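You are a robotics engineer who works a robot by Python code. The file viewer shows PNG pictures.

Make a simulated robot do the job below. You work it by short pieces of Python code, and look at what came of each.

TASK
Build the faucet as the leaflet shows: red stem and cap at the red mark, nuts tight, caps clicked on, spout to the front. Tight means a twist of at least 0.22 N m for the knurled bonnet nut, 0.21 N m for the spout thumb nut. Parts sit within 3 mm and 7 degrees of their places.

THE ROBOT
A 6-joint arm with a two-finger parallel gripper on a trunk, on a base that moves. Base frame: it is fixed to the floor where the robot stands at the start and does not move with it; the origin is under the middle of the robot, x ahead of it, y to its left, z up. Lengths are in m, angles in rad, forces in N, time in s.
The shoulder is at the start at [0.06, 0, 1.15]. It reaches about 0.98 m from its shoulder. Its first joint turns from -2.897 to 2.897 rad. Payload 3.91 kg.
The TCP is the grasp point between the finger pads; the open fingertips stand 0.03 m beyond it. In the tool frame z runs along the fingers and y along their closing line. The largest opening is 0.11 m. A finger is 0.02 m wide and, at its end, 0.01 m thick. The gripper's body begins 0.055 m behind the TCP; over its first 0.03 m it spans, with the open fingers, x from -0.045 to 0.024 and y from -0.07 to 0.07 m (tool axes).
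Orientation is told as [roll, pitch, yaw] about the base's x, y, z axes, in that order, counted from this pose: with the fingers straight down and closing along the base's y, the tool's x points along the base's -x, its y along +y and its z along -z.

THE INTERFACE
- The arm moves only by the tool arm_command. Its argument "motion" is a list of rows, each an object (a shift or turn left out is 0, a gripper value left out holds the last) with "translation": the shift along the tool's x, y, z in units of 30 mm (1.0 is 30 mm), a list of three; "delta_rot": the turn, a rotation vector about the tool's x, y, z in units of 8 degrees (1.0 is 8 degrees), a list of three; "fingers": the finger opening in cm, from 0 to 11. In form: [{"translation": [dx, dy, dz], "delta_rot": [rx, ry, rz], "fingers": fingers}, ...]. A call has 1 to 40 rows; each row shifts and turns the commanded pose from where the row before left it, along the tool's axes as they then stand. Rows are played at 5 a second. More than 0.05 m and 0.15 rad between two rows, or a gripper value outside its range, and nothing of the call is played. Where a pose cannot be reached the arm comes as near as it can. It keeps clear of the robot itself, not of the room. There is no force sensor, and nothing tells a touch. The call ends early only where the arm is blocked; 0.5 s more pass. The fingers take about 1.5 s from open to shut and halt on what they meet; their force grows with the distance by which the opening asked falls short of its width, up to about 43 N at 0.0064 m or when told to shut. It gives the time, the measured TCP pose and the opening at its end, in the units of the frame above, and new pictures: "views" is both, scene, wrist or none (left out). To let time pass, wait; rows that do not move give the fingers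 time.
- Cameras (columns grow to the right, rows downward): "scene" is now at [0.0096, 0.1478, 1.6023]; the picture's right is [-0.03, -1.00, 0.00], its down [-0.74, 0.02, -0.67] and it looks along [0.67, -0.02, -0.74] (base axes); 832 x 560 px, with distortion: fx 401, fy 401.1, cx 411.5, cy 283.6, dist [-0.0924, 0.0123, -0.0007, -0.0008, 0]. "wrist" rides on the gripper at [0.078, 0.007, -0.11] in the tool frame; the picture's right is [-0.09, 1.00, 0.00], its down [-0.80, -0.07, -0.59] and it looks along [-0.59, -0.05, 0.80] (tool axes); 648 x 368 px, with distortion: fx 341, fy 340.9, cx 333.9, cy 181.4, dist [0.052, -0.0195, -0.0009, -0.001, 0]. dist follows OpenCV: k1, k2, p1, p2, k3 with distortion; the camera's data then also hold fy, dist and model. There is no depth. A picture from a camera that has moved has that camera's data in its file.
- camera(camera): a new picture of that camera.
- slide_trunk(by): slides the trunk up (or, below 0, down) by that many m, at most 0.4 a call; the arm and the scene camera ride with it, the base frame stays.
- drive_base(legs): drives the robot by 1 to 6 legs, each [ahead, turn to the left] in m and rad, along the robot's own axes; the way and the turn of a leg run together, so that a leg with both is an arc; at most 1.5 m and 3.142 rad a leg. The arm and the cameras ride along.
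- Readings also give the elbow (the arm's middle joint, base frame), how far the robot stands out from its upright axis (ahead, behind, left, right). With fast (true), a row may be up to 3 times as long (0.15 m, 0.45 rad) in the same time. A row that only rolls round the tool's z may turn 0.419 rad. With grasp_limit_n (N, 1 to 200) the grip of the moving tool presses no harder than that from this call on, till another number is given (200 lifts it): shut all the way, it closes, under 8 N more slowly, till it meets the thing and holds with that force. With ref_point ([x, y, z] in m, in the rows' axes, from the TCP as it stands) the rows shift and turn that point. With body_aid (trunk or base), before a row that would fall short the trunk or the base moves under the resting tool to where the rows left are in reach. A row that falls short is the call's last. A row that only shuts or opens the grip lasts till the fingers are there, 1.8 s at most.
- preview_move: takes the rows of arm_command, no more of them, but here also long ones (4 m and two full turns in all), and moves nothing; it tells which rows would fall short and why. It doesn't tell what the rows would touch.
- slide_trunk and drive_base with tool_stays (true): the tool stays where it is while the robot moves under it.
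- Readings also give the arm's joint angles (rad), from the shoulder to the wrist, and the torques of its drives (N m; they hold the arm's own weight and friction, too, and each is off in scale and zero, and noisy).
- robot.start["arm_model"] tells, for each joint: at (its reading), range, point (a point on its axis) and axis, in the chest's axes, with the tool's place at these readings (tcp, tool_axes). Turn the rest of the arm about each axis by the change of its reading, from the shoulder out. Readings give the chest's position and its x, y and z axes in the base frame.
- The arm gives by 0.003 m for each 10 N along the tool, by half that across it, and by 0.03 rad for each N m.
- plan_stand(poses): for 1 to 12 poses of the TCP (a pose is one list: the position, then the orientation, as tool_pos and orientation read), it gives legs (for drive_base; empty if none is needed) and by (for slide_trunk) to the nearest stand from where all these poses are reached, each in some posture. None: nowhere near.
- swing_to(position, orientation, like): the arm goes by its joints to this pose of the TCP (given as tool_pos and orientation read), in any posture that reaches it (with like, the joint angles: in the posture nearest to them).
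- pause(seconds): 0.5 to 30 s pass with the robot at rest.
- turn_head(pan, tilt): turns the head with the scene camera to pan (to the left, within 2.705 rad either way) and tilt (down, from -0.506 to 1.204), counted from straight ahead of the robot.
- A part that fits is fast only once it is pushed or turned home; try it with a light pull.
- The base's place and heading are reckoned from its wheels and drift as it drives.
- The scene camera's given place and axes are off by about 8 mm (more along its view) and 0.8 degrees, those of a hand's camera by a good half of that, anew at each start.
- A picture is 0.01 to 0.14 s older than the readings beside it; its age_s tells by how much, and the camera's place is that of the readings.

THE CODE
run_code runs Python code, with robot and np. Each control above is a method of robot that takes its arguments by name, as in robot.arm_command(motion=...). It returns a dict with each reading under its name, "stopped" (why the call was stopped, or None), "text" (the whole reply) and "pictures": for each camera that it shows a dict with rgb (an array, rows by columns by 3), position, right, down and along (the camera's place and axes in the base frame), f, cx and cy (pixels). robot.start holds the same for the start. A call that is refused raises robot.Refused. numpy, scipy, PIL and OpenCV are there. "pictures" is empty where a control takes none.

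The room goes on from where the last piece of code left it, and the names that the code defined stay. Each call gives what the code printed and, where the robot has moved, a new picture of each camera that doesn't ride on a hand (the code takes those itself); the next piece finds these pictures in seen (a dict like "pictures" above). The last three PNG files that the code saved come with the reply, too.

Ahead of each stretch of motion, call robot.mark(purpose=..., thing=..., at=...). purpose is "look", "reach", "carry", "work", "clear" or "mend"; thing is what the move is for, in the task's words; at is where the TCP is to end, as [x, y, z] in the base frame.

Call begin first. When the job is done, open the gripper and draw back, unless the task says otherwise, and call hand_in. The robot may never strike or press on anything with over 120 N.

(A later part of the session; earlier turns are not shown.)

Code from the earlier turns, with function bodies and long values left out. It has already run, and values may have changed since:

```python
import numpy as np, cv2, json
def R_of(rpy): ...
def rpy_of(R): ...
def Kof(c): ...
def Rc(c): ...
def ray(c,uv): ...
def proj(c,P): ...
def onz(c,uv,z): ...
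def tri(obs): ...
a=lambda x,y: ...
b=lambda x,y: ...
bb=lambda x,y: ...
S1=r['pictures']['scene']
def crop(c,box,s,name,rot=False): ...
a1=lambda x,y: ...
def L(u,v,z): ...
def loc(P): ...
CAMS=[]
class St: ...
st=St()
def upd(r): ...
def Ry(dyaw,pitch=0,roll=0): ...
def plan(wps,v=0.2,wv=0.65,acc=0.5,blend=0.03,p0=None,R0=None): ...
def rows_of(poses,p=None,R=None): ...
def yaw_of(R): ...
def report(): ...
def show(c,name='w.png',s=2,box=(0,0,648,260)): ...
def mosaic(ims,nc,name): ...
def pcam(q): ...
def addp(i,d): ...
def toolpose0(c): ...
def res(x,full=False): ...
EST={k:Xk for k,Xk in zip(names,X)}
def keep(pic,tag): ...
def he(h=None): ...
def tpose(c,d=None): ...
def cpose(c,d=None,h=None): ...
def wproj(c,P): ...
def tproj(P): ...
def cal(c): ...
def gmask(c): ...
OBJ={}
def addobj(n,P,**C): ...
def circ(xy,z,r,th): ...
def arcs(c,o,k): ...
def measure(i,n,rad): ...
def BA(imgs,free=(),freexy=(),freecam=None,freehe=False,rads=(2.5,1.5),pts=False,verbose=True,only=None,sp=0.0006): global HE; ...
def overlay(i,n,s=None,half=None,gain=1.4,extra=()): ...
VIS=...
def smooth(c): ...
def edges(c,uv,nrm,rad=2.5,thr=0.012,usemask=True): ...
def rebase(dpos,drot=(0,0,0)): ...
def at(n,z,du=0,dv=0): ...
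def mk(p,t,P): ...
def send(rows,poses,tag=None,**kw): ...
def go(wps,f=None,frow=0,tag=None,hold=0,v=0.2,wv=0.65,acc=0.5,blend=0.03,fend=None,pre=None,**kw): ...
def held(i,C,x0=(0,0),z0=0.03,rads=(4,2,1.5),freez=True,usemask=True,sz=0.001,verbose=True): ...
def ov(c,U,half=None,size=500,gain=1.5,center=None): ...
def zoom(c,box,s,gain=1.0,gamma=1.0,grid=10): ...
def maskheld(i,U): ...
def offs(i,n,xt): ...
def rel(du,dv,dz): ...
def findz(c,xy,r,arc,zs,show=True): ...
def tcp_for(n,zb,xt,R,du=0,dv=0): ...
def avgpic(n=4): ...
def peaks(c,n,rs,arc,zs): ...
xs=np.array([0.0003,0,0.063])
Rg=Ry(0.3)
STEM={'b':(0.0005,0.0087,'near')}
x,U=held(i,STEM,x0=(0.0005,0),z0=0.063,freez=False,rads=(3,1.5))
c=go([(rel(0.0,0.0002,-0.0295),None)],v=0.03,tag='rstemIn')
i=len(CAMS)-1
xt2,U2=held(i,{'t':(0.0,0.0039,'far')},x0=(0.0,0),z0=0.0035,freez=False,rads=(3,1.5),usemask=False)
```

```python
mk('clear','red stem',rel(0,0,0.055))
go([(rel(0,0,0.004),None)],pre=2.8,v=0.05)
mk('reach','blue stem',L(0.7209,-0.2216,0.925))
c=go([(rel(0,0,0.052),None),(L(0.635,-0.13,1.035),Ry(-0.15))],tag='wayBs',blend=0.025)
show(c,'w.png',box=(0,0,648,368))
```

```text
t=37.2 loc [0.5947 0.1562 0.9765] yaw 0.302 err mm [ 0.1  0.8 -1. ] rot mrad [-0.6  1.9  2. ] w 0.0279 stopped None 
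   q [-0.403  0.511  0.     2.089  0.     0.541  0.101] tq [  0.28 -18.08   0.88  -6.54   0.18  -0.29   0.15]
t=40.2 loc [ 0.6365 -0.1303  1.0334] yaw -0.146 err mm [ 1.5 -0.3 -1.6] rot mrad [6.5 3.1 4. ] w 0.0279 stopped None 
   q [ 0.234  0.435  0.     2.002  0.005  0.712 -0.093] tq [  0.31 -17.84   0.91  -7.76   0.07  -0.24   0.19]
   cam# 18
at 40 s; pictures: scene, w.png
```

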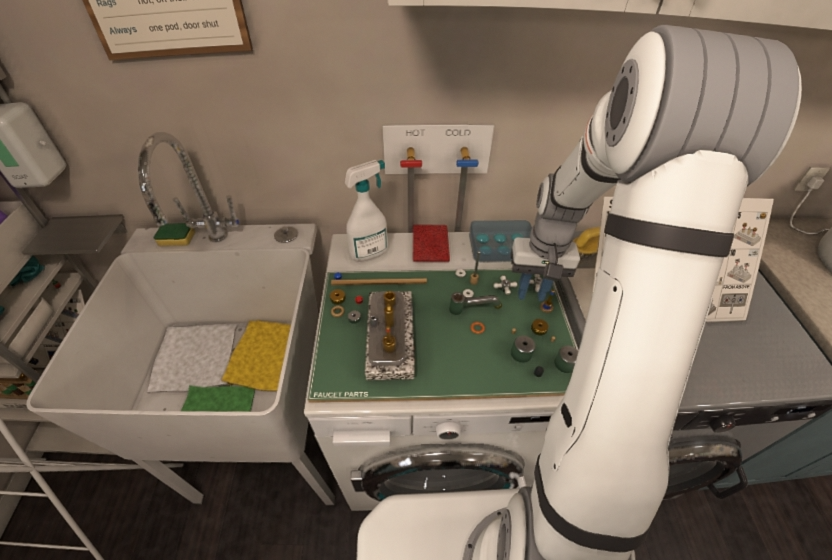

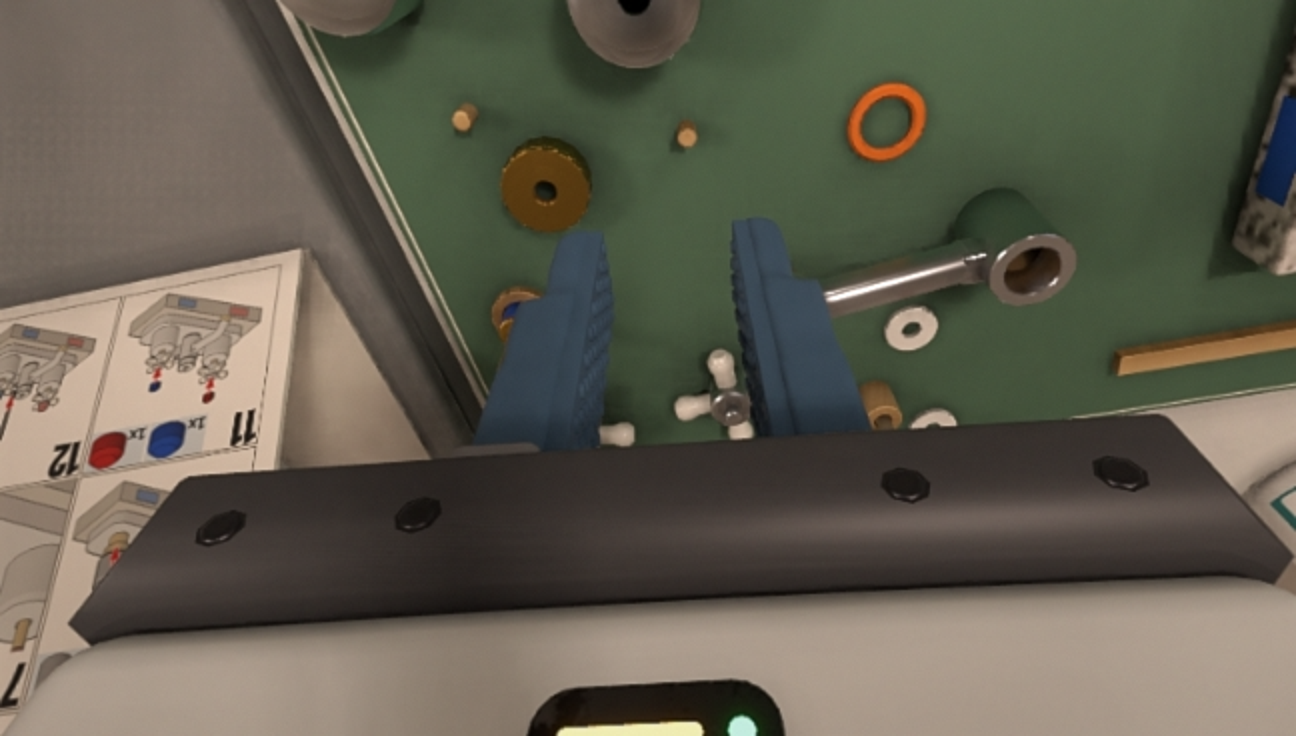

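```python
addp(18,{'peg1':(461,121),'peg2':(687,138),'nutA':(545,191),'oring':(887,122),'whB':(911,329),'spout':(1032,270)})
addobj('nutA',EST['nutA'],t=(0.8761,0.018,'far'),i=(0.8761,0.0045,'near','t'))
for n in ['cov1','cov2']: addobj(n,EST[n],t=(0.901,0.0215,'far'),i=(0.9025,0.0048,'near'))
addobj('bstem',EST['bstem'],c=(0.881,0.0087,'far'),h=(0.8655,0.0145,'far'),hb=(0.8615,0.0145,'near'))
VIS[18]=['oring','spout','whB','nutA'];VIS[0]+=['nutA','bstem'];VIS[1]+=['nutA','bstem']
BA([18],freexy=['nutA'],rads=(3,))
BA([0,1,2,3,6,8,9,10,11,14,15,16,18],free=[n for n in OBJ if n not in('cov1','cov2','post','seatB','seatA')],freehe=True,pts=True,rads=(1.5,))
P,e=tri([(cal(CAMS[18]),b(303,250)),(cal(CAMS[0]),b(371,203))]);print(loc(P),e)
# left edge of the leaflet: meet of the two planes through the edge
n1=np.cross(ray(cal(CAMS[18]),b(303,250)),ray(cal(CAMS[18]),b(275,470)));n2=np.cross(ray(S1,(589,325)),ray(S1,(604,212)))
d=np.cross(n1,n2);d/=d[2];print('edge dir',loc(d))
print(loc(onz(cal(CAMS[18]),b(433,460),P[2])))
```

```text
edge med px 0.20 n=195
 img 18 wayBs tcp [ 0.6365 -0.1301  1.0347] dp [-0.07  0.03  0.27] [-0.1  0.  -0.1] true-cmd [ 1.49 -0.13 -0.31] [5.3 3.4 2.3]
  nutA [ 0.6589 -0.1864] sd [0.25 0.28] {'t': (0.8761, 18.0), 'i': (0.8761, 4.5)}
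edge med px 0.18 n=2199
HE [-1.8298 -1.7832 -1.4964 -1.8027  7.2902  0.659  -0.5924  0.6141] sd [0.2589 0.176  0.3563 1.1016 0.9331 0.6584 0.0629 0.1072]
 img 8 dropR tcp [0.595  0.1551 0.9642] dp [ 0.25 -0.15  0.24] [-0.   0.1 -0.1] true-cmd [ 0.32 -0.05  1.22] [ 0.5  0.6 -0.2]
 img 9 wayA1 tcp [0.6998 0.0705 1.0437] dp [ 0.18 -0.14 -0.58] [ 0.5 -0.4  0.3] true-cmd [-0.21  0.53 -1.32] [1.  4.5 1.2]
 img 10 wayA2 tcp [0.8246 0.0196 0.9644] dp [ 0.18  0.04 -0.31] [-0.2  0.   0. ] true-cmd [-0.38 -0.94 -0.59] [ 2.3 -3.8 -3.2]
 img 11 gripA tcp [0.8321 0.0227 0.8918] dp [-0.01 -0.47  0.02] [-0. -0. -0.] true-cmd [1.18 0.97 0.58] [ 1.7 -3.7  1.2]
 img 14 dropBl tcp [0.7164 0.1542 0.9642] dp [0.19 0.2  0.3 ] [-0.1 -0.4 -0.2] true-cmd [1.48 0.3  1.25] [-1.1 -0.8  1.2]
 img 15 atRstem tcp [0.7293 0.2785 0.9242] dp [0.2  0.01 0.01] [ 0.1 -0.   0.1] true-cmd [ 0.65 -0.33 -0.84] [-1.9  2.1  2.9]
 img 16 rstemOver tcp [0.5949 0.1547 1.0026] dp [0.45 0.09 0.12] [ 0.4 -0.1 -0. ] true-cmd [ 0.34 -0.4  -0.43] [-0.3  1.1  1.1]
 img 18 wayBs tcp [ 0.6366 -0.1301  1.0344] dp [-0.01  0.02 -0.  ] [-0.2  0.   0.1] true-cmd [ 1.55 -0.13 -0.58] [5.3 3.4 2.5]
  bodyR [0.5942 0.155 ] sd [0.25 0.2 ] {'o': (0.9322, 13.12), 'i': (0.9322, 9.58)}
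  bodyB [0.7143 0.1533] sd [0.24 0.17] {'o': (0.9323, 13.01), 'i': (0.9323, 9.59)}
  guide [0.6548 0.1881] sd [0.21 0.18] {'o': (0.9299, 6.47), 'i': (0.9299, 3.85)}
  nutB [0.771  0.2815] sd [0.36 0.24] {'t': (0.876, 18.08)}
  thumb [0.7078 0.2377] sd [0.24 0.2 ] {'t': (0.8741, 13.88)}
  oring [ 0.6685 -0.045 ] sd [0.31 0.24] {'o': (0.8631, 15.41), 'i': (0.8631, 10.36)}
  whA [ 0.843  -0.0275] sd [0.39 0.19] {'t': (0.8646, 12.34), 'i': (0.8646, 4.48)}
  whB [ 0.7736 -0.0373] sd [0.47 0.26] {'t': (0.8641, 12.44), 'i': (0.8641, 4.34)}
  spout [ 0.7244 -0.0025] sd [0.33 0.21] {'o': (0.9074, 15.69), 'i': (0.9074, 10.41)}
  rstem [0.729  0.2787] sd [0.24 0.21] {'c': (0.8807, 8.88), 'h': (0.8651, 15.06), 'hb': (0.8611, 14.47)}
  nutA [ 0.6591 -0.1865] sd [0.65 0.45] {'t': (0.8759, 17.83), 'i': (0.8759, 4.6)}
  bstem [ 0.7213 -0.2217] sd [0.95 0.6 ] {'c': (0.8802, 7.7), 'h': (0.8655, 14.72), 'hb': (0.8601, 14.39)}
[ 0.6686 -0.3102  0.8546] [array([0. , 0.1]), array([-0. , -0.1])]
edge dir [0.536  0.0128 1.    ]
[ 0.8077 -0.3103  0.8546]
at 40 s; pictures: none, as the robot has not moved
```

```python
OBJ['bstem']['C']={k:list(v) for k,v in OBJ['rstem']['C'].items()}
c=go([(at('bstem',0.985,-0.005,0.008),Ry(0)),(at('bstem',0.965),None),(at('bstem',0.925),None)],v=0.13,acc=0.6,tag='atBstem')
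i=len(CAMS)-1
VIS[i]=['bstem','whB','whA'];BA([i],freexy=['bstem'],rads=(3,1.5));offs(i,'bstem',[0,0,0.02])
show(c);mosaic([overlay(i,n,450) for n in VIS[i][:2]],3,'a.png')
```

```text
t=42.7 loc [ 0.7208 -0.222   0.9238] yaw -0.003 err mm [-0.6 -0.3 -1.2] rot mrad [ 3. -2. -3.] w 0.0279 stopped None 
   q [ 0.354  0.817  0.     1.653  0.005  0.67  -0.36 ] tq [ -0.02 -23.43   0.74  -7.59   0.18  -0.41   0.21]
   cam# 19
edge med px 0.46 n=105
 img 19 atBstem tcp [ 0.7207 -0.2217  0.9246] dp [-0.45 -0.04 -0.01] [-0.3  0.2  0.3] true-cmd [-0.65 -0.02 -0.45] [ 2.  -2.9 -2.1]
  bstem [ 0.7218 -0.2209] sd [0.3  0.44] {'c': (0.8807, 8.88), 'h': (0.8651, 15.06), 'hb': (0.8611, 14.47)}
to bstem need mm [1.09 0.74] point z 0.9046
at 43 s; pictures: scene, w.png, a.png
```

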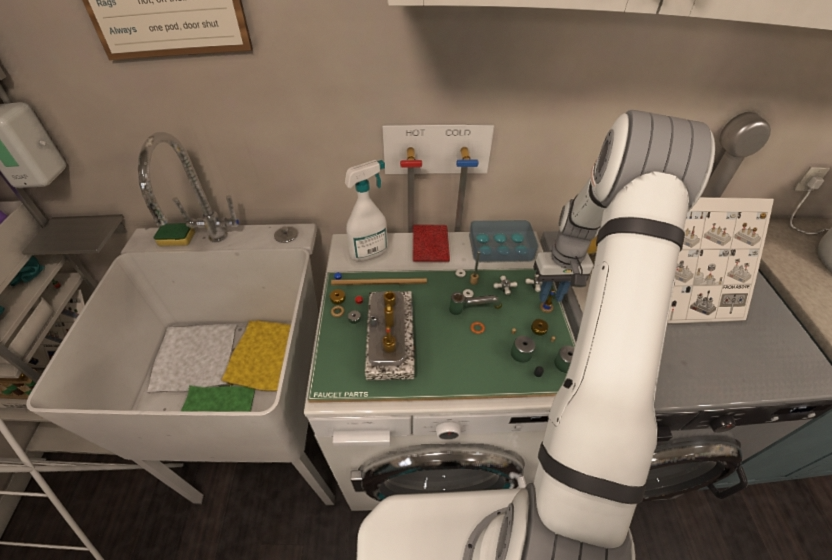

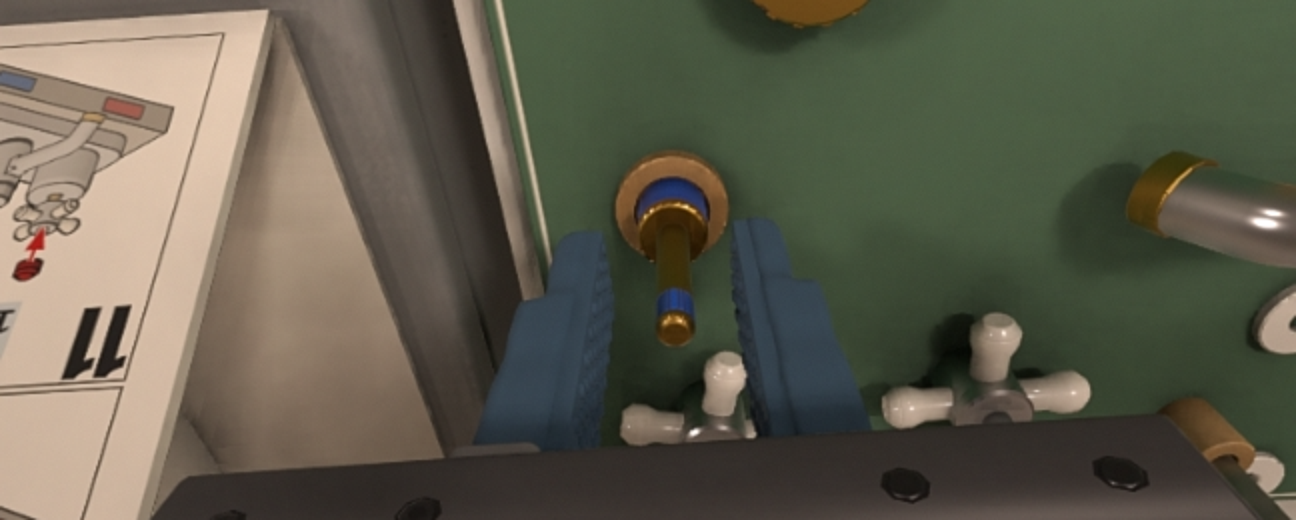

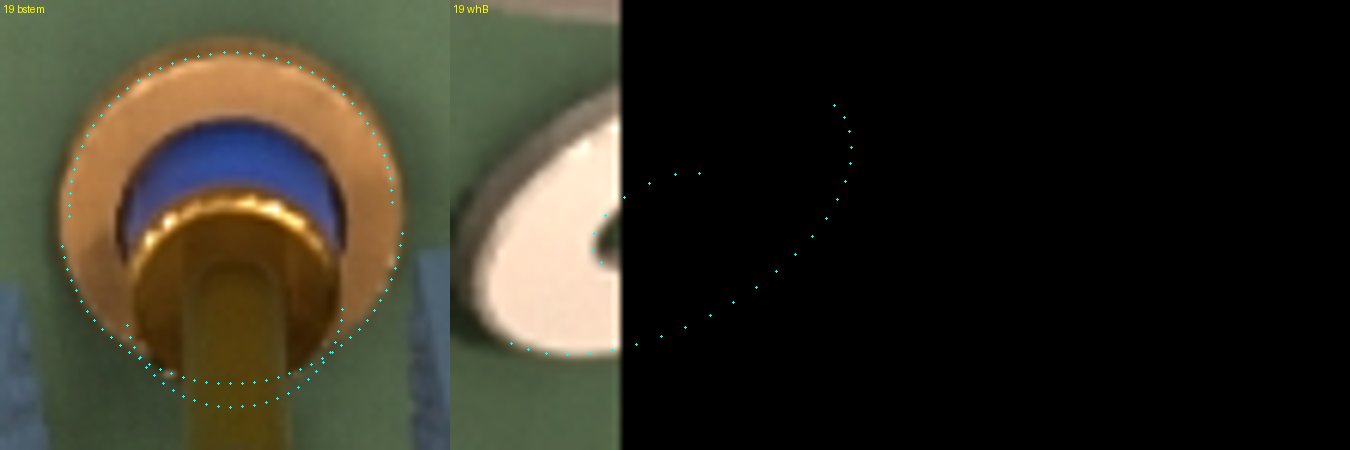

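```python
go([],fend=0,grasp_limit_n=25)
xs=np.array([0.0008,0.0002,0.0632]);Rg=Ry(0.15)
mk('carry','blue stem to the valve body at the blue mark',tcp_for('bodyB',0.914,xs,Rg))
c=go([(rel(0,0,0.03),None),(rel(0,0.03,0.085),None),(tcp_for('bodyB',0.975,xs,Rg,0.0,-0.04),Rg),(tcp_for('bodyB',0.962,xs,Rg),None),(tcp_for('bodyB',0.940,xs,Rg),None)],tag='bstemOver',blend=0.035,v=0.19,acc=0.8)
i=len(CAMS)-1
x,U=held(i,STEM,x0=(0.001,0),z0=0.0632,freez=False,rads=(3,1.5))
xt,U2=held(i,{'t':(0.0,0.0039,'far')},x0=(0.0005,0),z0=0.0037,freez=False,rads=(3,1.5),usemask=False)
maskheld(i,np.r_[U,U2,[[316,112],[352,110]]])
VIS[i]=['bodyB','guide','thumb','nutB','whA','whB','spout'];BA([i],rads=(3,1.5));offs(i,'bodyB',x)
show(c);mosaic([ov(c,np.r_[U,U2],50,720,1.4),overlay(i,'bodyB',720)],2,'a.png')
```

```text
t=44.1 loc [ 0.7213 -0.2219  0.9242] yaw -0.003 err mm [-0.  -0.2 -0.8] rot mrad [ 3. -2. -3.] w 0.0065 stopped None 
   q [ 0.354  0.819  0.     1.649  0.005  0.674 -0.358] tq [  0.07 -23.17   0.69  -7.36   0.16  -0.38   0.19]
t=48.0 loc [0.7169 0.1537 1.0028] yaw 0.148 err mm [ 1.8  0.5 -0.4] rot mrad [-0.1  1.  -2. ] w 0.0065 stopped None 
   q [-0.316  0.663  0.     1.688  0.     0.792  0.166] tq [  0.29 -22.64   0.64  -7.9    0.26  -0.39   0.15]
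   cam# 20
held (tool mm) [ 0.98  0.07 63.2 ] n 35 res 0.3
held (tool mm) [-0.   -0.43  3.7 ] n 34 res 0.24
edge med px 0.18 n=201
 img 20 bstemOver tcp [0.7168 0.1529 1.0037] dp [-0.05 -0.85  0.62] [-0.4 -0.3 -0.6] true-cmd [ 1.72 -0.31  0.47] [-0.2  1.1 -1.7]
to bodyB need mm [-1.49  0.47] point z 0.9405
at 48 s; pictures: scene, w.png, a.png
```

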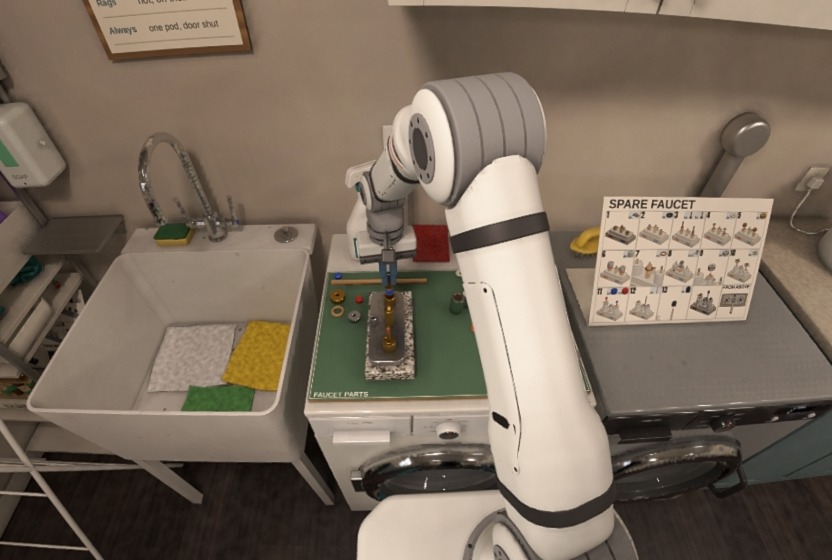

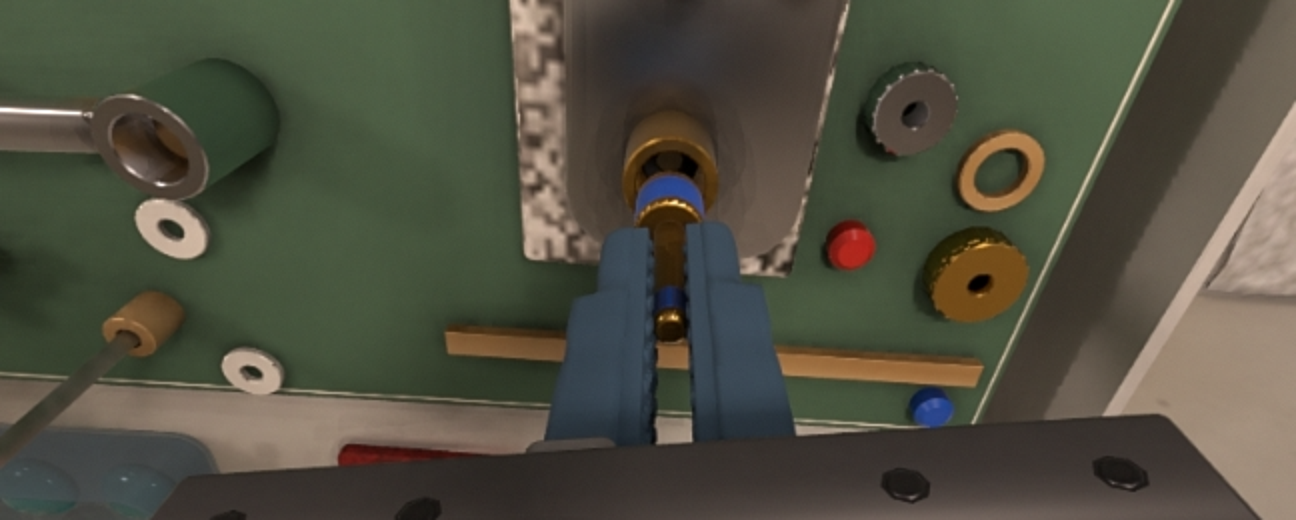

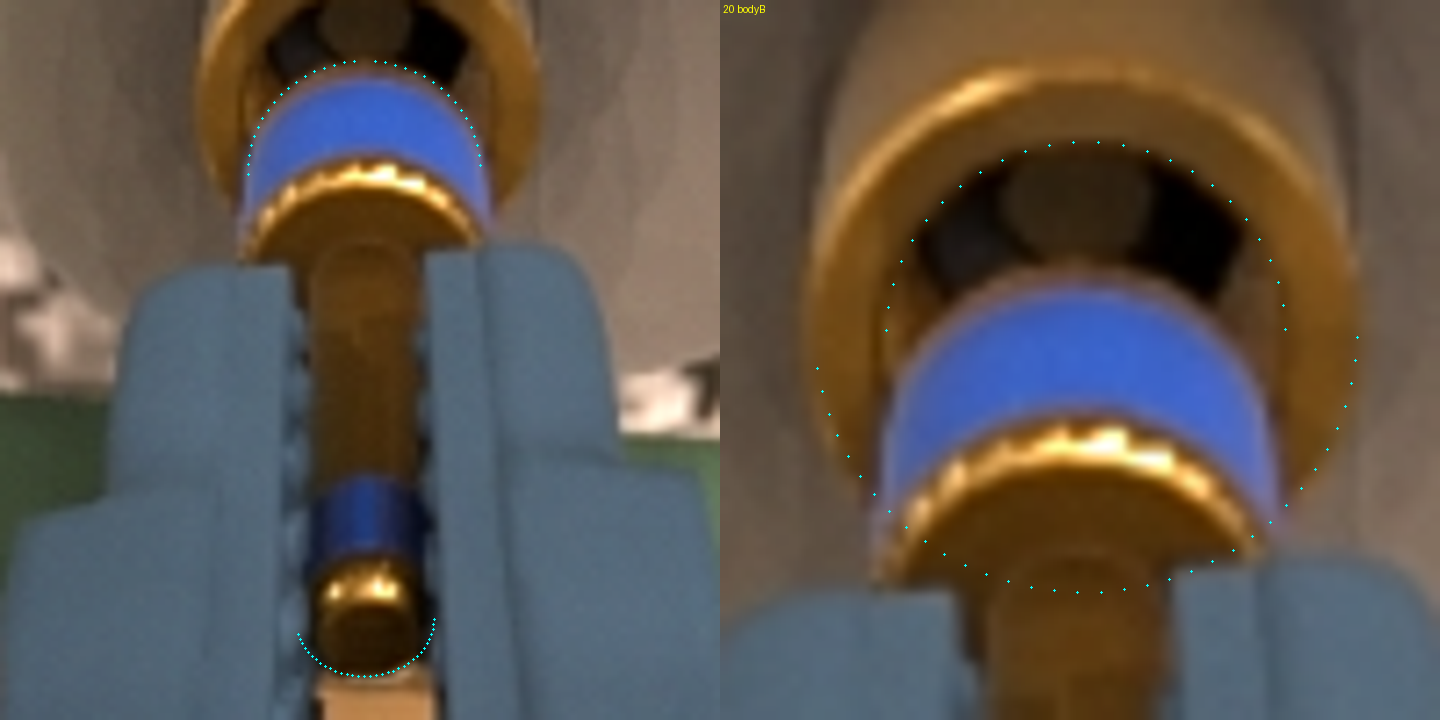

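```python
c=go([(rel(-0.0015,0.0004,-0.003),None),(rel(-0.0015,0.0004,-0.007),None)],v=0.03,tag='bstemRim')
i=len(CAMS)-1
maskheld(i,np.r_[U,U2,[[316,112],[352,110]]])
VIS[i]=['bodyB','thumb','nutB','whA','whB','spout'];BA([i],rads=(3,1.5));d,z=offs(i,'bodyB',x)
if np.abs(d[:2]).max()<0.0006:
    c=go([(rel(d[0]*0.7,d[1]*0.7,-0.003),None),(st.cp*[1,1,0]+L(d[0]*0.7,d[1]*0.7,0.9738),None)],v=0.03,tag='bstemIn')
    i=len(CAMS)-1;VIS[i]=['thumb','nutB','whA','whB','spout'];BA([i],rads=(3,1.5))
zoom(c,(284,50,384,190),7,1.8).save('a.png')
```

```text
t=48.9 loc [0.7149 0.1538 0.9959] yaw 0.150 err mm [ 1.3  0.2 -0.3] rot mrad [-0.3  2.  -0. ] w 0.0065 stopped None 
   q [-0.318  0.67   0.     1.698  0.     0.775  0.168] tq [  0.12 -22.09   0.74  -7.56   0.18  -0.38   0.19]
   cam# 21
edge med px 0.20 n=180
 img 21 bstemRim tcp [0.7149 0.1534 0.9964] dp [ 0.16 -0.59  0.51] [ 0.2 -0.  -0.9] true-cmd [ 1.29 -0.22  0.2 ] [-0.2  0.2 -1.4]
to bodyB need mm [ 0.38 -0.01] point z 0.9332
t=50.4 loc [0.7146 0.1545 0.9781] yaw 0.145 err mm [0.8 0.9 4.3] rot mrad [ 0.1 -1.  -5. ] w 0.0065 stopped None 
   q [-0.319  0.702  0.     1.703  0.     0.737  0.169] tq [ -0.56 -18.23   0.71  -5.21   0.21  -0.1    0.2 ]
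   cam# 22
edge med px 0.19 n=169
 img 22 bstemIn tcp [0.715  0.154  0.9786] dp [ 0.21 -0.37  0.25] [0.  0.2 0.2] true-cmd [1.09 0.39 4.76] [-0.3 -1.3 -2.8]
at 50 s; pictures: scene, a.png
```

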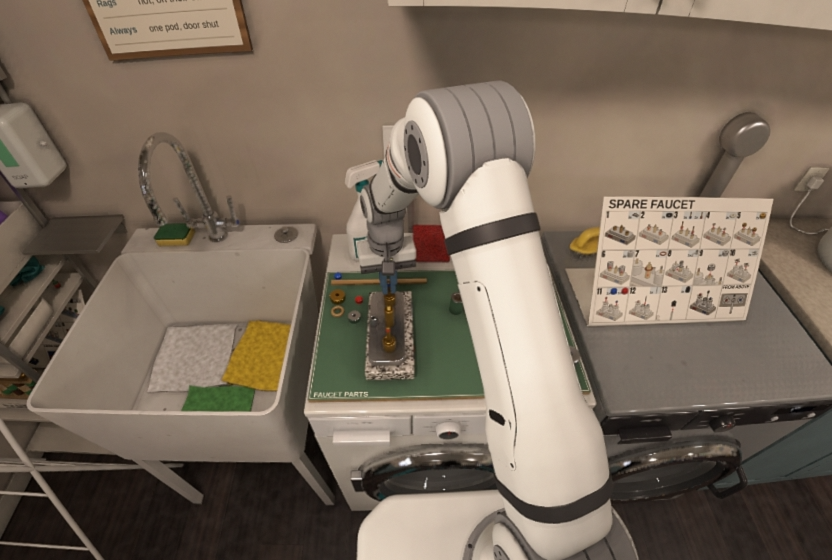

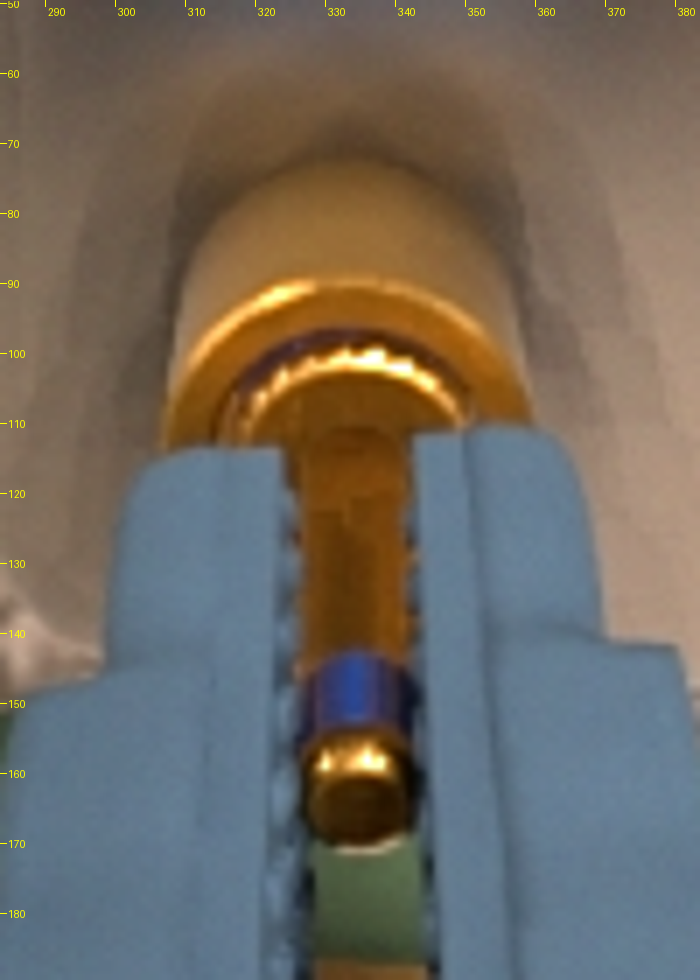

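```python
mk('clear','blue stem',rel(0,0,0.05))
go([(rel(0,0,0.005),None)],pre=3.6,v=0.05)
mk('reach','white packing washer (far)',at('whA',0.8915))
c=go([(rel(0,0,0.048),None),(at('whA',1.015,0,0.025),Ry(0.42)),(at('whA',0.99),None),(at('whA',0.925),None)],tag='hoverWA',blend=0.03,v=0.17,acc=0.7)
i=len(CAMS)-1;VIS[i]=['whA'];BA([i],rads=(4,1.5));offs(i,'whA',[0,0,0.031])
p,R=tpose(c);print('rod in tool',R.T@(EST['rodtop']-p))
show(c)
```

```text
t=52.1 loc [0.7146 0.155  0.9782] yaw 0.145 err mm [ 0.7  1.4 -0.6] rot mrad [ 0.1 -1.  -5. ] w 0.0358 stopped None 
   q [-0.319  0.698  0.     1.705 -0.002  0.737  0.169] tq [  0.14 -22.94   0.73  -7.86   0.17  -0.21   0.18]
t=55.4 loc [ 0.8452 -0.0274  0.9258] yaw 0.420 err mm [2.3 0.1 0.8] rot mrad [ 3.7  3.9 -0. ] w 0.0358 stopped None 
   q [ 0.007  0.991  0.     1.269  0.003  0.883 -0.431] tq [  0.28 -27.9    0.62  -8.03   0.15  -0.31   0.21]
   cam# 23
edge med px 0.13 n=48
 img 23 hoverWA tcp [ 0.8434 -0.0271  0.9253] dp [-0.95  0.18 -0.55] [ 0.   0.2 -0. ] true-cmd [0.43 0.38 0.29] [3.  2.9 0.2]
to whA need mm [-0.34 -0.47] point z 0.8943
rod in tool [ 0.0403 -0.0155 -0.0387]
at 55 s; pictures: scene, w.png
```

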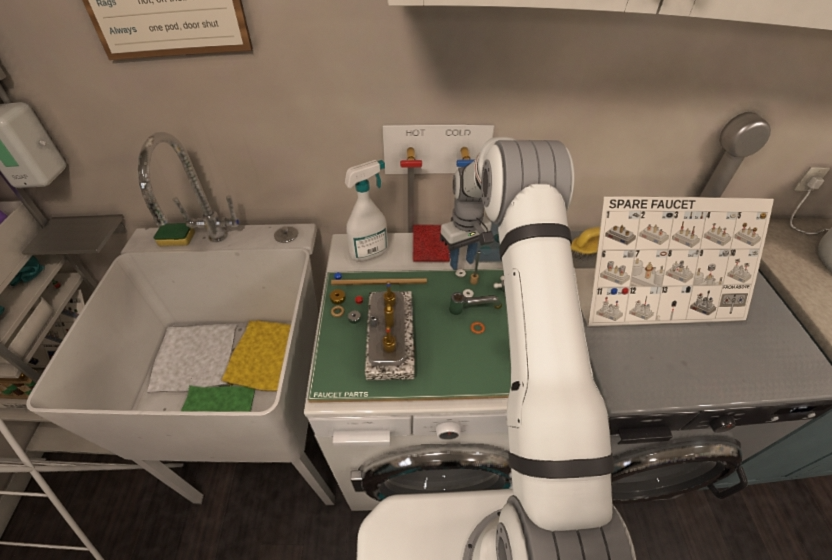

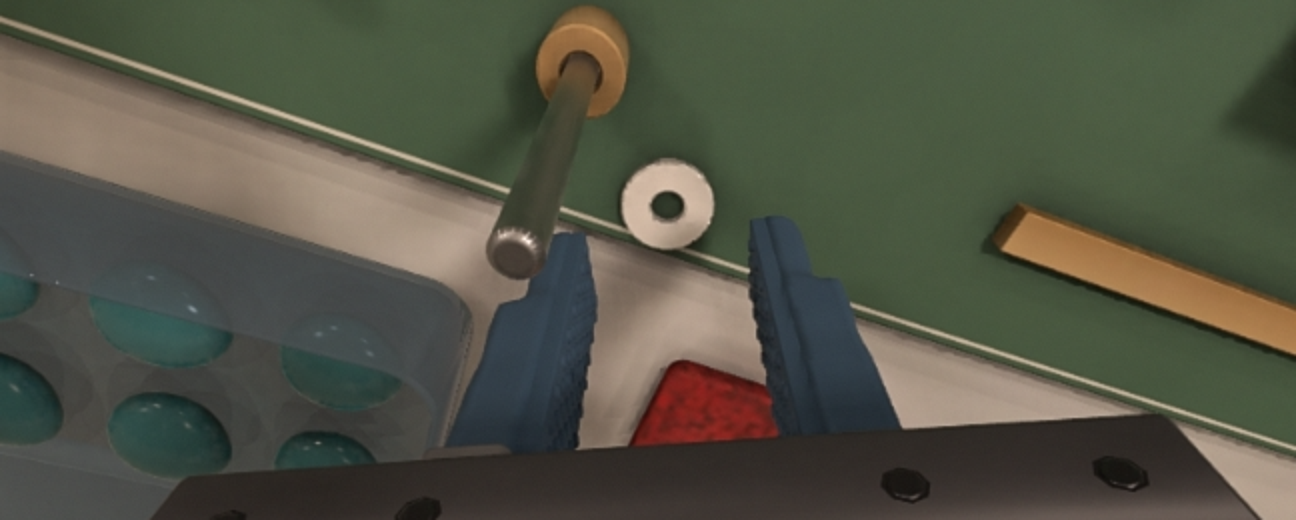

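```python
c=go([(at('whA',0.8912,-0.0006,-0.0004),None)],v=0.06,hold=1,fend=0,grasp_limit_n=10,tag='gripWA')
i=len(CAMS)-1
WH={'t':(0.003,0.0124,'far'),'b':(0.0003,0.0124,'near'),'i':(0.003,0.00445,'near'),'ib':(0.0002,0.00445,'far')}
x,U=held(i,WH,x0=(0.0005,0),z0=0.031)
show(c);ov(c,U,45,800,1.1).save('a.png')
```

```text
t=57.9 loc [ 0.8427 -0.0271  0.8928] yaw 0.421 err mm [0.4 0.8 1.6] rot mrad [-0.9 -0.4  1. ] w 0.0230 stopped None 
   q [ 0.007  1.045  0.     1.264  0.     0.833 -0.428] tq [ -0.03 -25.72   0.69  -7.24   0.22  -0.27   0.16]
   cam# 24
held (tool mm) [-0.4   0.01 30.16] n 116 res 0.16
at 58 s; pictures: scene, w.png, a.png
```

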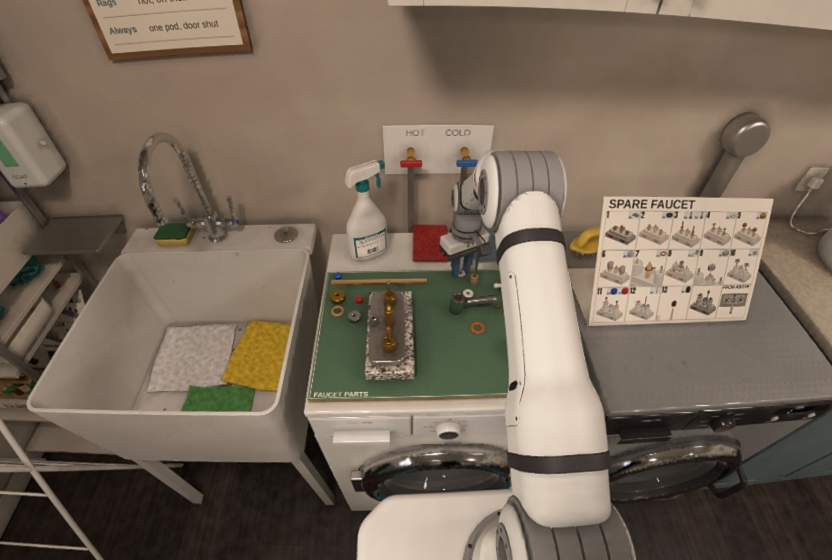

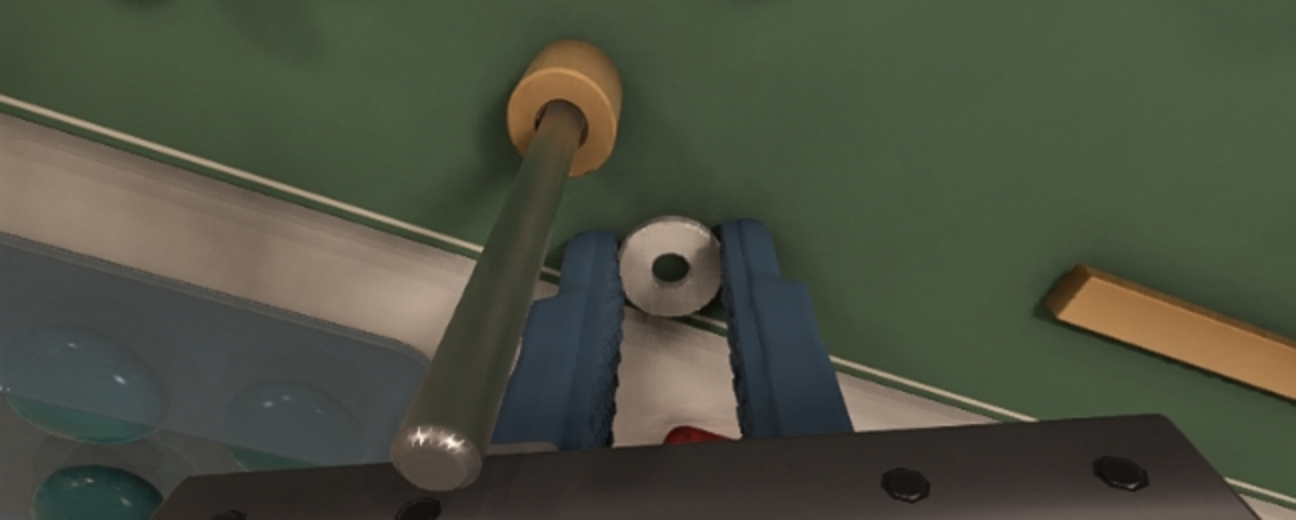

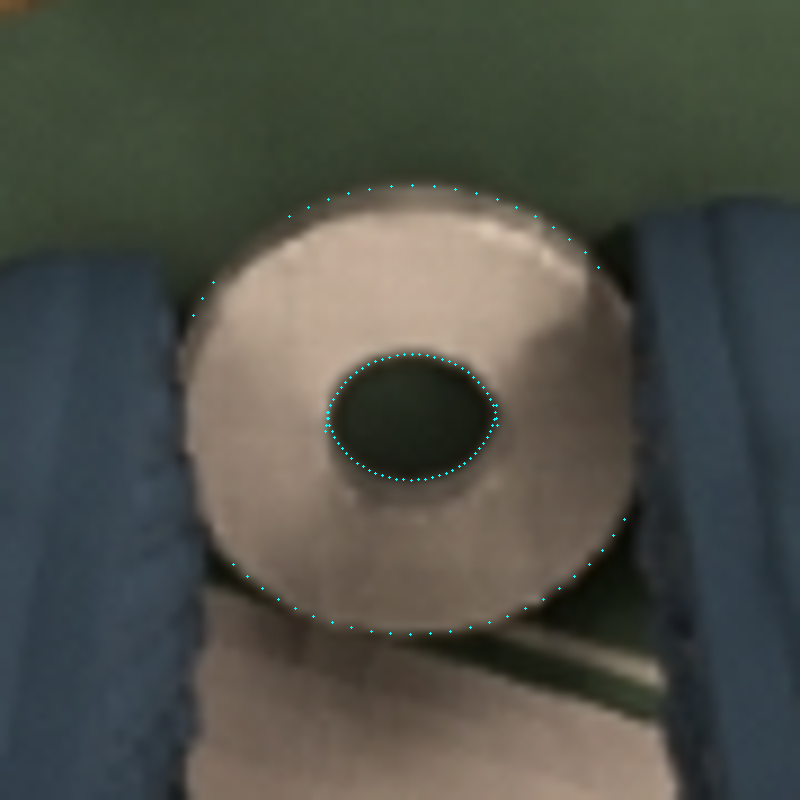

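```python
xw=np.array([-0.0007,0,0.0307]);Rg=Ry(1.35)
mk('carry','white packing washer onto the red stem',tcp_for('bodyR',0.937,xw,Rg))
c=go([(rel(0,0,0.06),None),(rel(-0.01,0.04,0.135),Ry(0.55)),(tcp_for('bodyR',1.025,xw,Rg,0.015,-0.01),Rg),(tcp_for('bodyR',1.010,xw,Rg),None)],tag='wOverR',blend=0.03,v=0.19,acc=0.8)
i=len(CAMS)-1
x,U=held(i,WH,x0=xw[:2],z0=0.031);maskheld(i,U)
VIS[i]=['guide','thumb','bodyB','bodyR'];BA([i],rads=(3,1.5))
show(c);mosaic([zoom(c,(284,40,384,170),6,1.4),zoom(c,(60,40,200,170),6,1.4)],2,'a.png')
```

```text
t=61.4 loc [0.5932 0.1539 1.0395] yaw 1.350 err mm [-0.8 -0.5 -1.2] rot mrad [3.8 3.2 0. ] w 0.0230 stopped None 
   q [-0.401  0.386  0.     2.065  0.009  0.693 -0.958] tq [  0.8  -16.03   0.87  -7.73   0.24  -0.27   0.14]
   cam# 25
held (tool mm) [-0.51  0.04 30.21] n 116 res 0.27
edge med px 0.33 n=98
 img 25 wOverR tcp [0.5941 0.1542 1.0406] dp [0.48 0.38 0.77] [ 0.1 -0.5 -0.4] true-cmd [ 0.11 -0.14 -0.11] [ 4.2  2.3 -0.7]
at 61 s; pictures: scene, w.png, a.png
```

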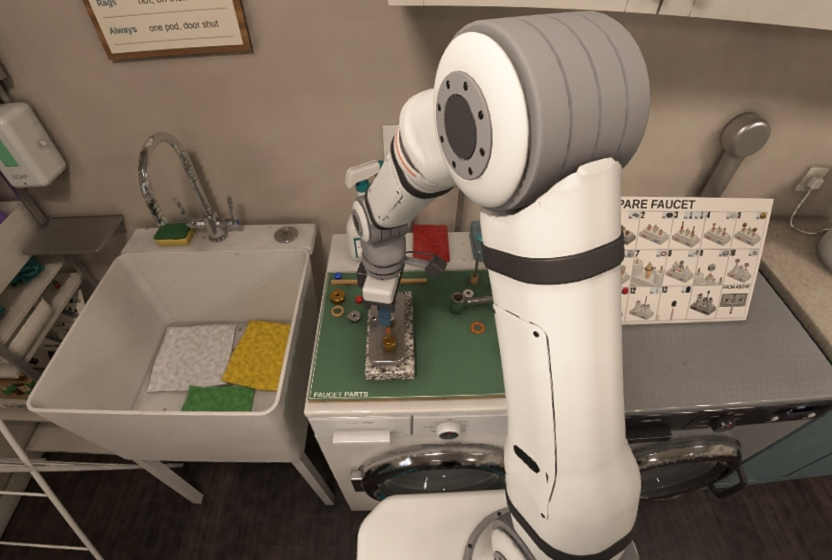

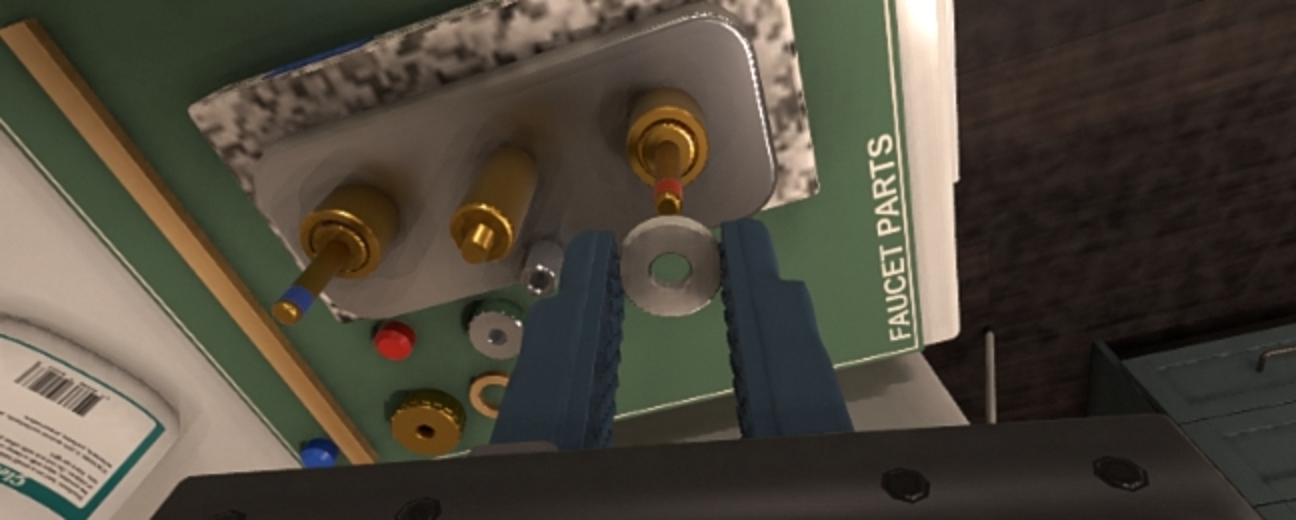

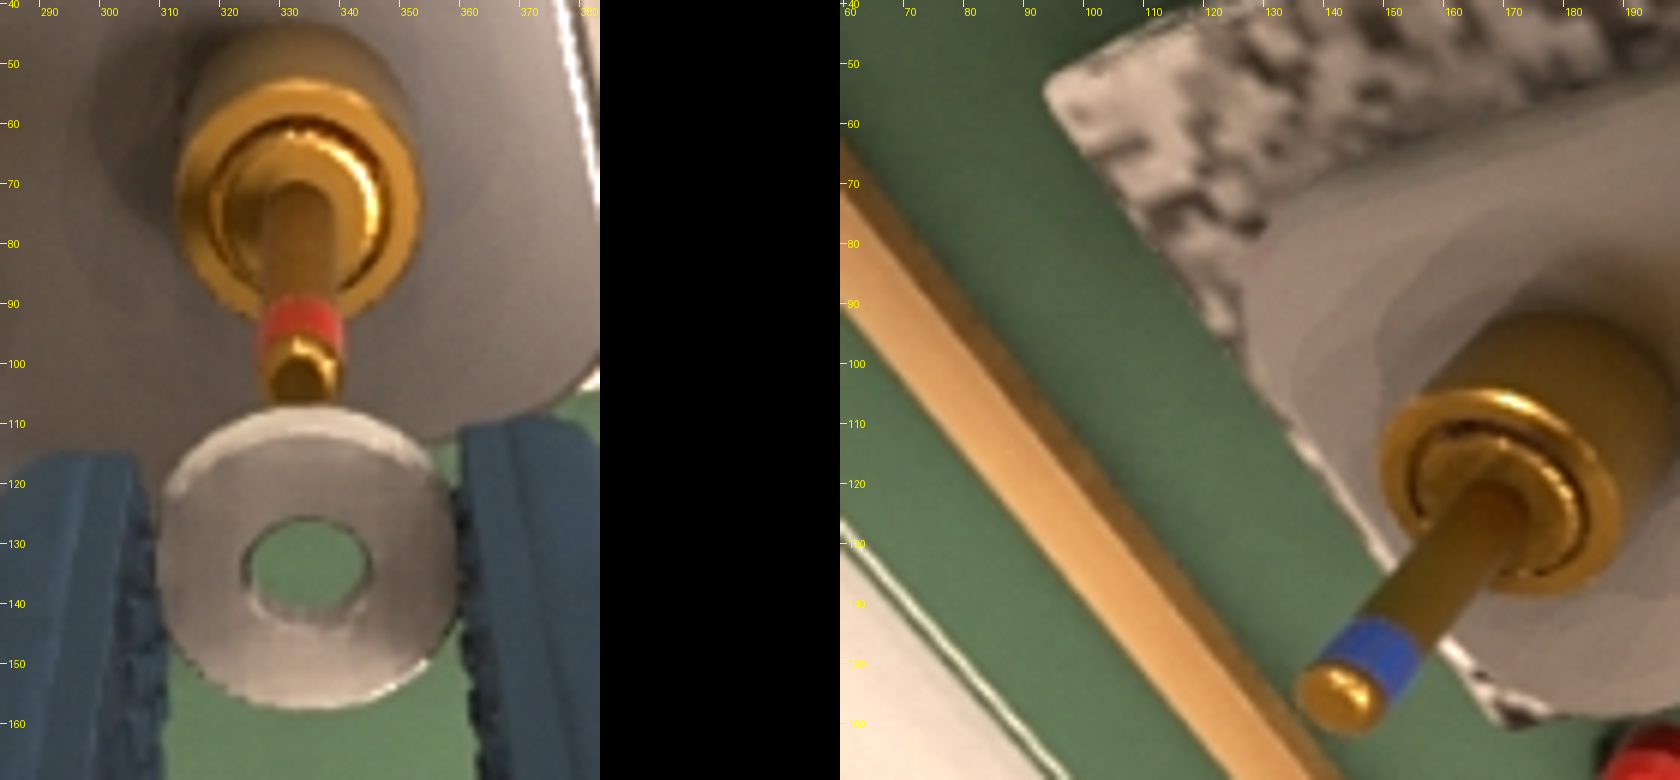

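```python
zs=np.arange(0.955,0.98,0.0001)
for n in('bodyR','bodyB'):
    print(n);findz(CAMS[25],OBJ[n]['xy'],0.0038,-1.0,zs);findz(CAMS[25],OBJ[n]['xy'],0.0038,1.0,zs)
for i,n in((17,'bodyR'),(22,'bodyB')):
    print(n,i);findz(CAMS[i],OBJ[n]['xy'],0.0038,-0.8,zs);findz(CAMS[i],OBJ[n]['xy'],0.0038,0.8,zs)
addobj('topR',at('bodyR',0),b0=(0.9632,0.0039,'near'),b1=(0.9702,0.0039,'near'),t=(0.9728,0.0037,'far'))
addobj('topB',at('bodyB',0),b0=(0.9632,0.0039,'near'),b1=(0.9702,0.0039,'near'),t=(0.9728,0.0037,'far'))
mosaic([overlay(25,'topR',400),overlay(25,'topB',400),overlay(17,'topR',400),overlay(22,'topB',400),overlay(25,'bodyR',400),overlay(25,'bodyB',400),overlay(25,'guide',400),overlay(25,'post',400)],4,'a.png')
```

```text
bodyR
[(0.9782, 0.083), (0.9747, 0.046), (0.9659, 0.036), (0.9681, 0.034), (0.9553, 0.014)]
[(0.9748, 0.163), (0.9632, 0.07), (0.9597, 0.048), (0.9661, 0.029), (0.969, 0.022)]
bodyB
[(0.9761, 0.127), (0.9743, 0.079), (0.9783, 0.078), (0.9656, 0.062), (0.9566, 0.037)]
[(0.9705, 0.063), (0.9677, 0.061), (0.9567, 0.05), (0.9661, 0.046), (0.9757, 0.036)]
bodyR 17
[(0.9785, 0.221), (0.9764, 0.21), (0.9661, 0.061), (0.9727, 0.041), (0.9745, 0.041)]
[(0.975, 0.279), (0.9671, 0.249), (0.965, 0.084), (0.9788, 0.039), (0.9614, 0.025)]
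bodyB 22
[(0.9776, 0.216), (0.9798, 0.209), (0.9753, 0.103), (0.9664, 0.08), (0.9551, 0.02)]
[(0.9761, 0.24), (0.9687, 0.237), (0.9662, 0.083), (0.9631, 0.075), (0.9775, 0.047)]
at 61 s; pictures: a.png
```

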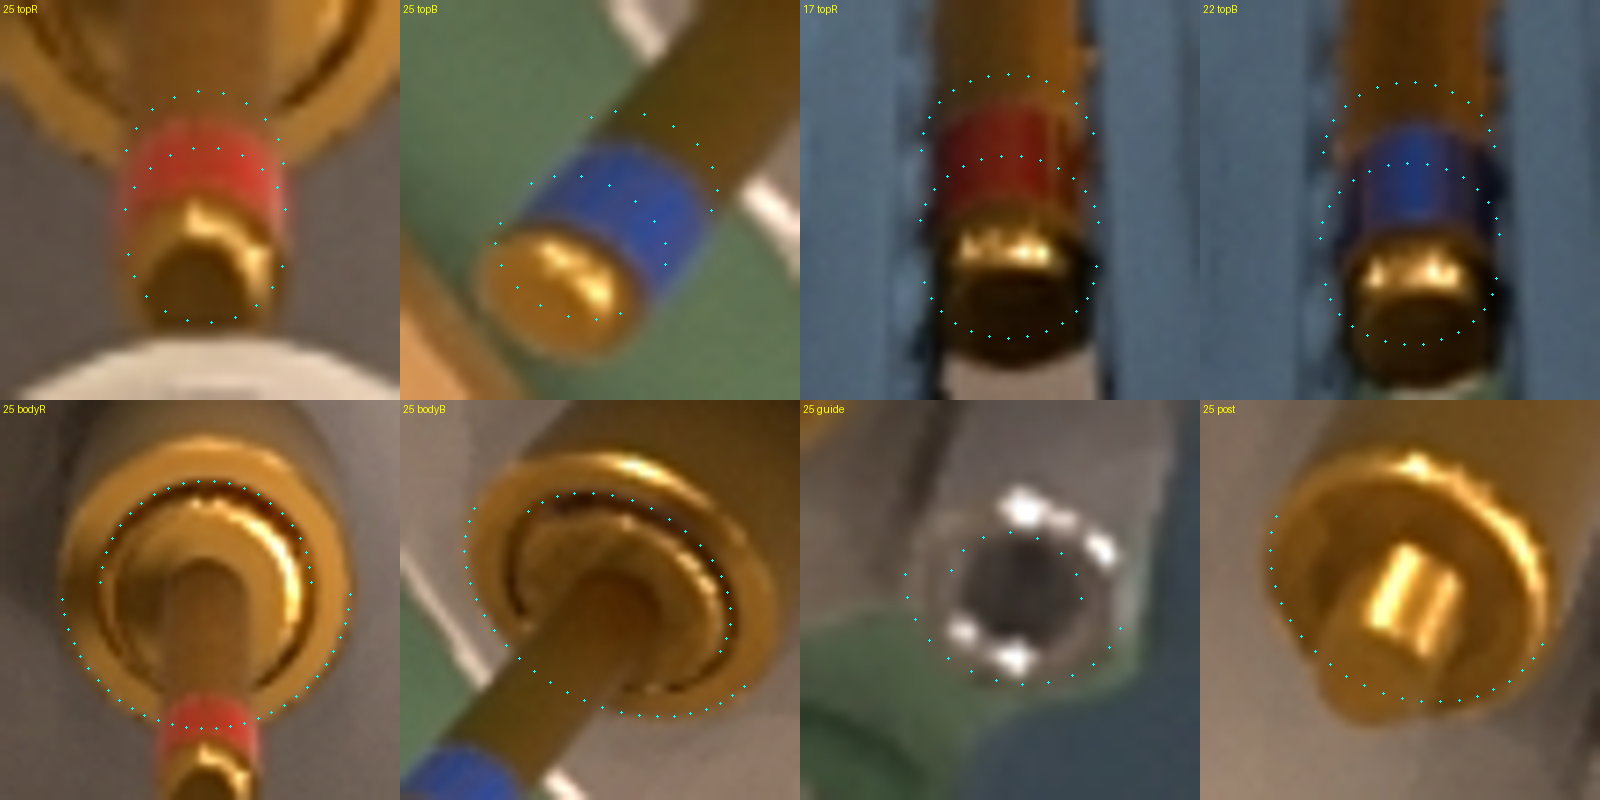

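```python
for n in('topR','topB'): OBJ[n]['C']=dict(b0=[0.9663,0.00405,'near'],b1=[0.9748,0.00405,'near'],t=[0.9755,0.0037,'far'])
VIS[25]=['guide','thumb','bodyB','bodyR','topR','topB']
BA([25],freexy=['topR','topB'],rads=(2,1.2))
xw=np.array([-0.0007,0.0,0.0305])
d,z=offs(25,'topR',xw)
c=go([(rel(d[0],d[1],-0.015),None),(rel(d[0],d[1],0.9785-z),None)],v=0.06,tag='wTipR')
i=len(CAMS)-1;maskheld(i,U)
VIS[i]=['guide','thumb','bodyB','bodyR','topB','nutB'];BA([i],rads=(3,1.5));d,z=offs(i,'topR',xw)
mosaic([zoom(c,(294,70,374,170),8,1.4),overlay(i,'topR',800,half=40)],2,'a.png')
```

```text
edge med px 0.25 n=141
 img 25 wOverR tcp [0.5941 0.1541 1.0408] dp [0.51 0.27 1.  ] [ 0.1 -0.6 -0.6] true-cmd [ 0.15 -0.25  0.12] [ 4.2  2.2 -0.9]
  topR [0.5946 0.1551] sd [0.2  0.18] {'b0': (0.9663, 4.05), 'b1': (0.9748, 4.05), 't': (0.9755, 3.7)}
  topB [0.7141 0.1536] sd [0.25 0.24] {'b0': (0.9663, 4.05), 'b1': (0.9748, 4.05), 't': (0.9755, 3.7)}
to topR need mm [0.33 0.22] point z 1.0103
t=62.9 loc [0.5942 0.154  1.009 ] yaw 1.350 err mm [-0.1 -0.5  0.1] rot mrad [4.  4.2 0. ] w 0.0230 stopped None 
   q [-0.4    0.447  0.     2.079  0.01   0.616 -0.96 ] tq [  0.41 -16.92   0.68  -6.79   0.17  -0.4    0.18]
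   cam# 26
edge med px 0.28 n=121
 img 26 wTipR tcp [0.5949 0.1543 1.0091] dp [0.9  0.17 0.19] [ 0.1 -0.1 -1. ] true-cmd [ 0.55 -0.26  0.18] [ 5.9  3.7 -0.8]
to topR need mm [-0.35 -0.04] point z 0.9786
at 63 s; pictures: scene, a.png
```

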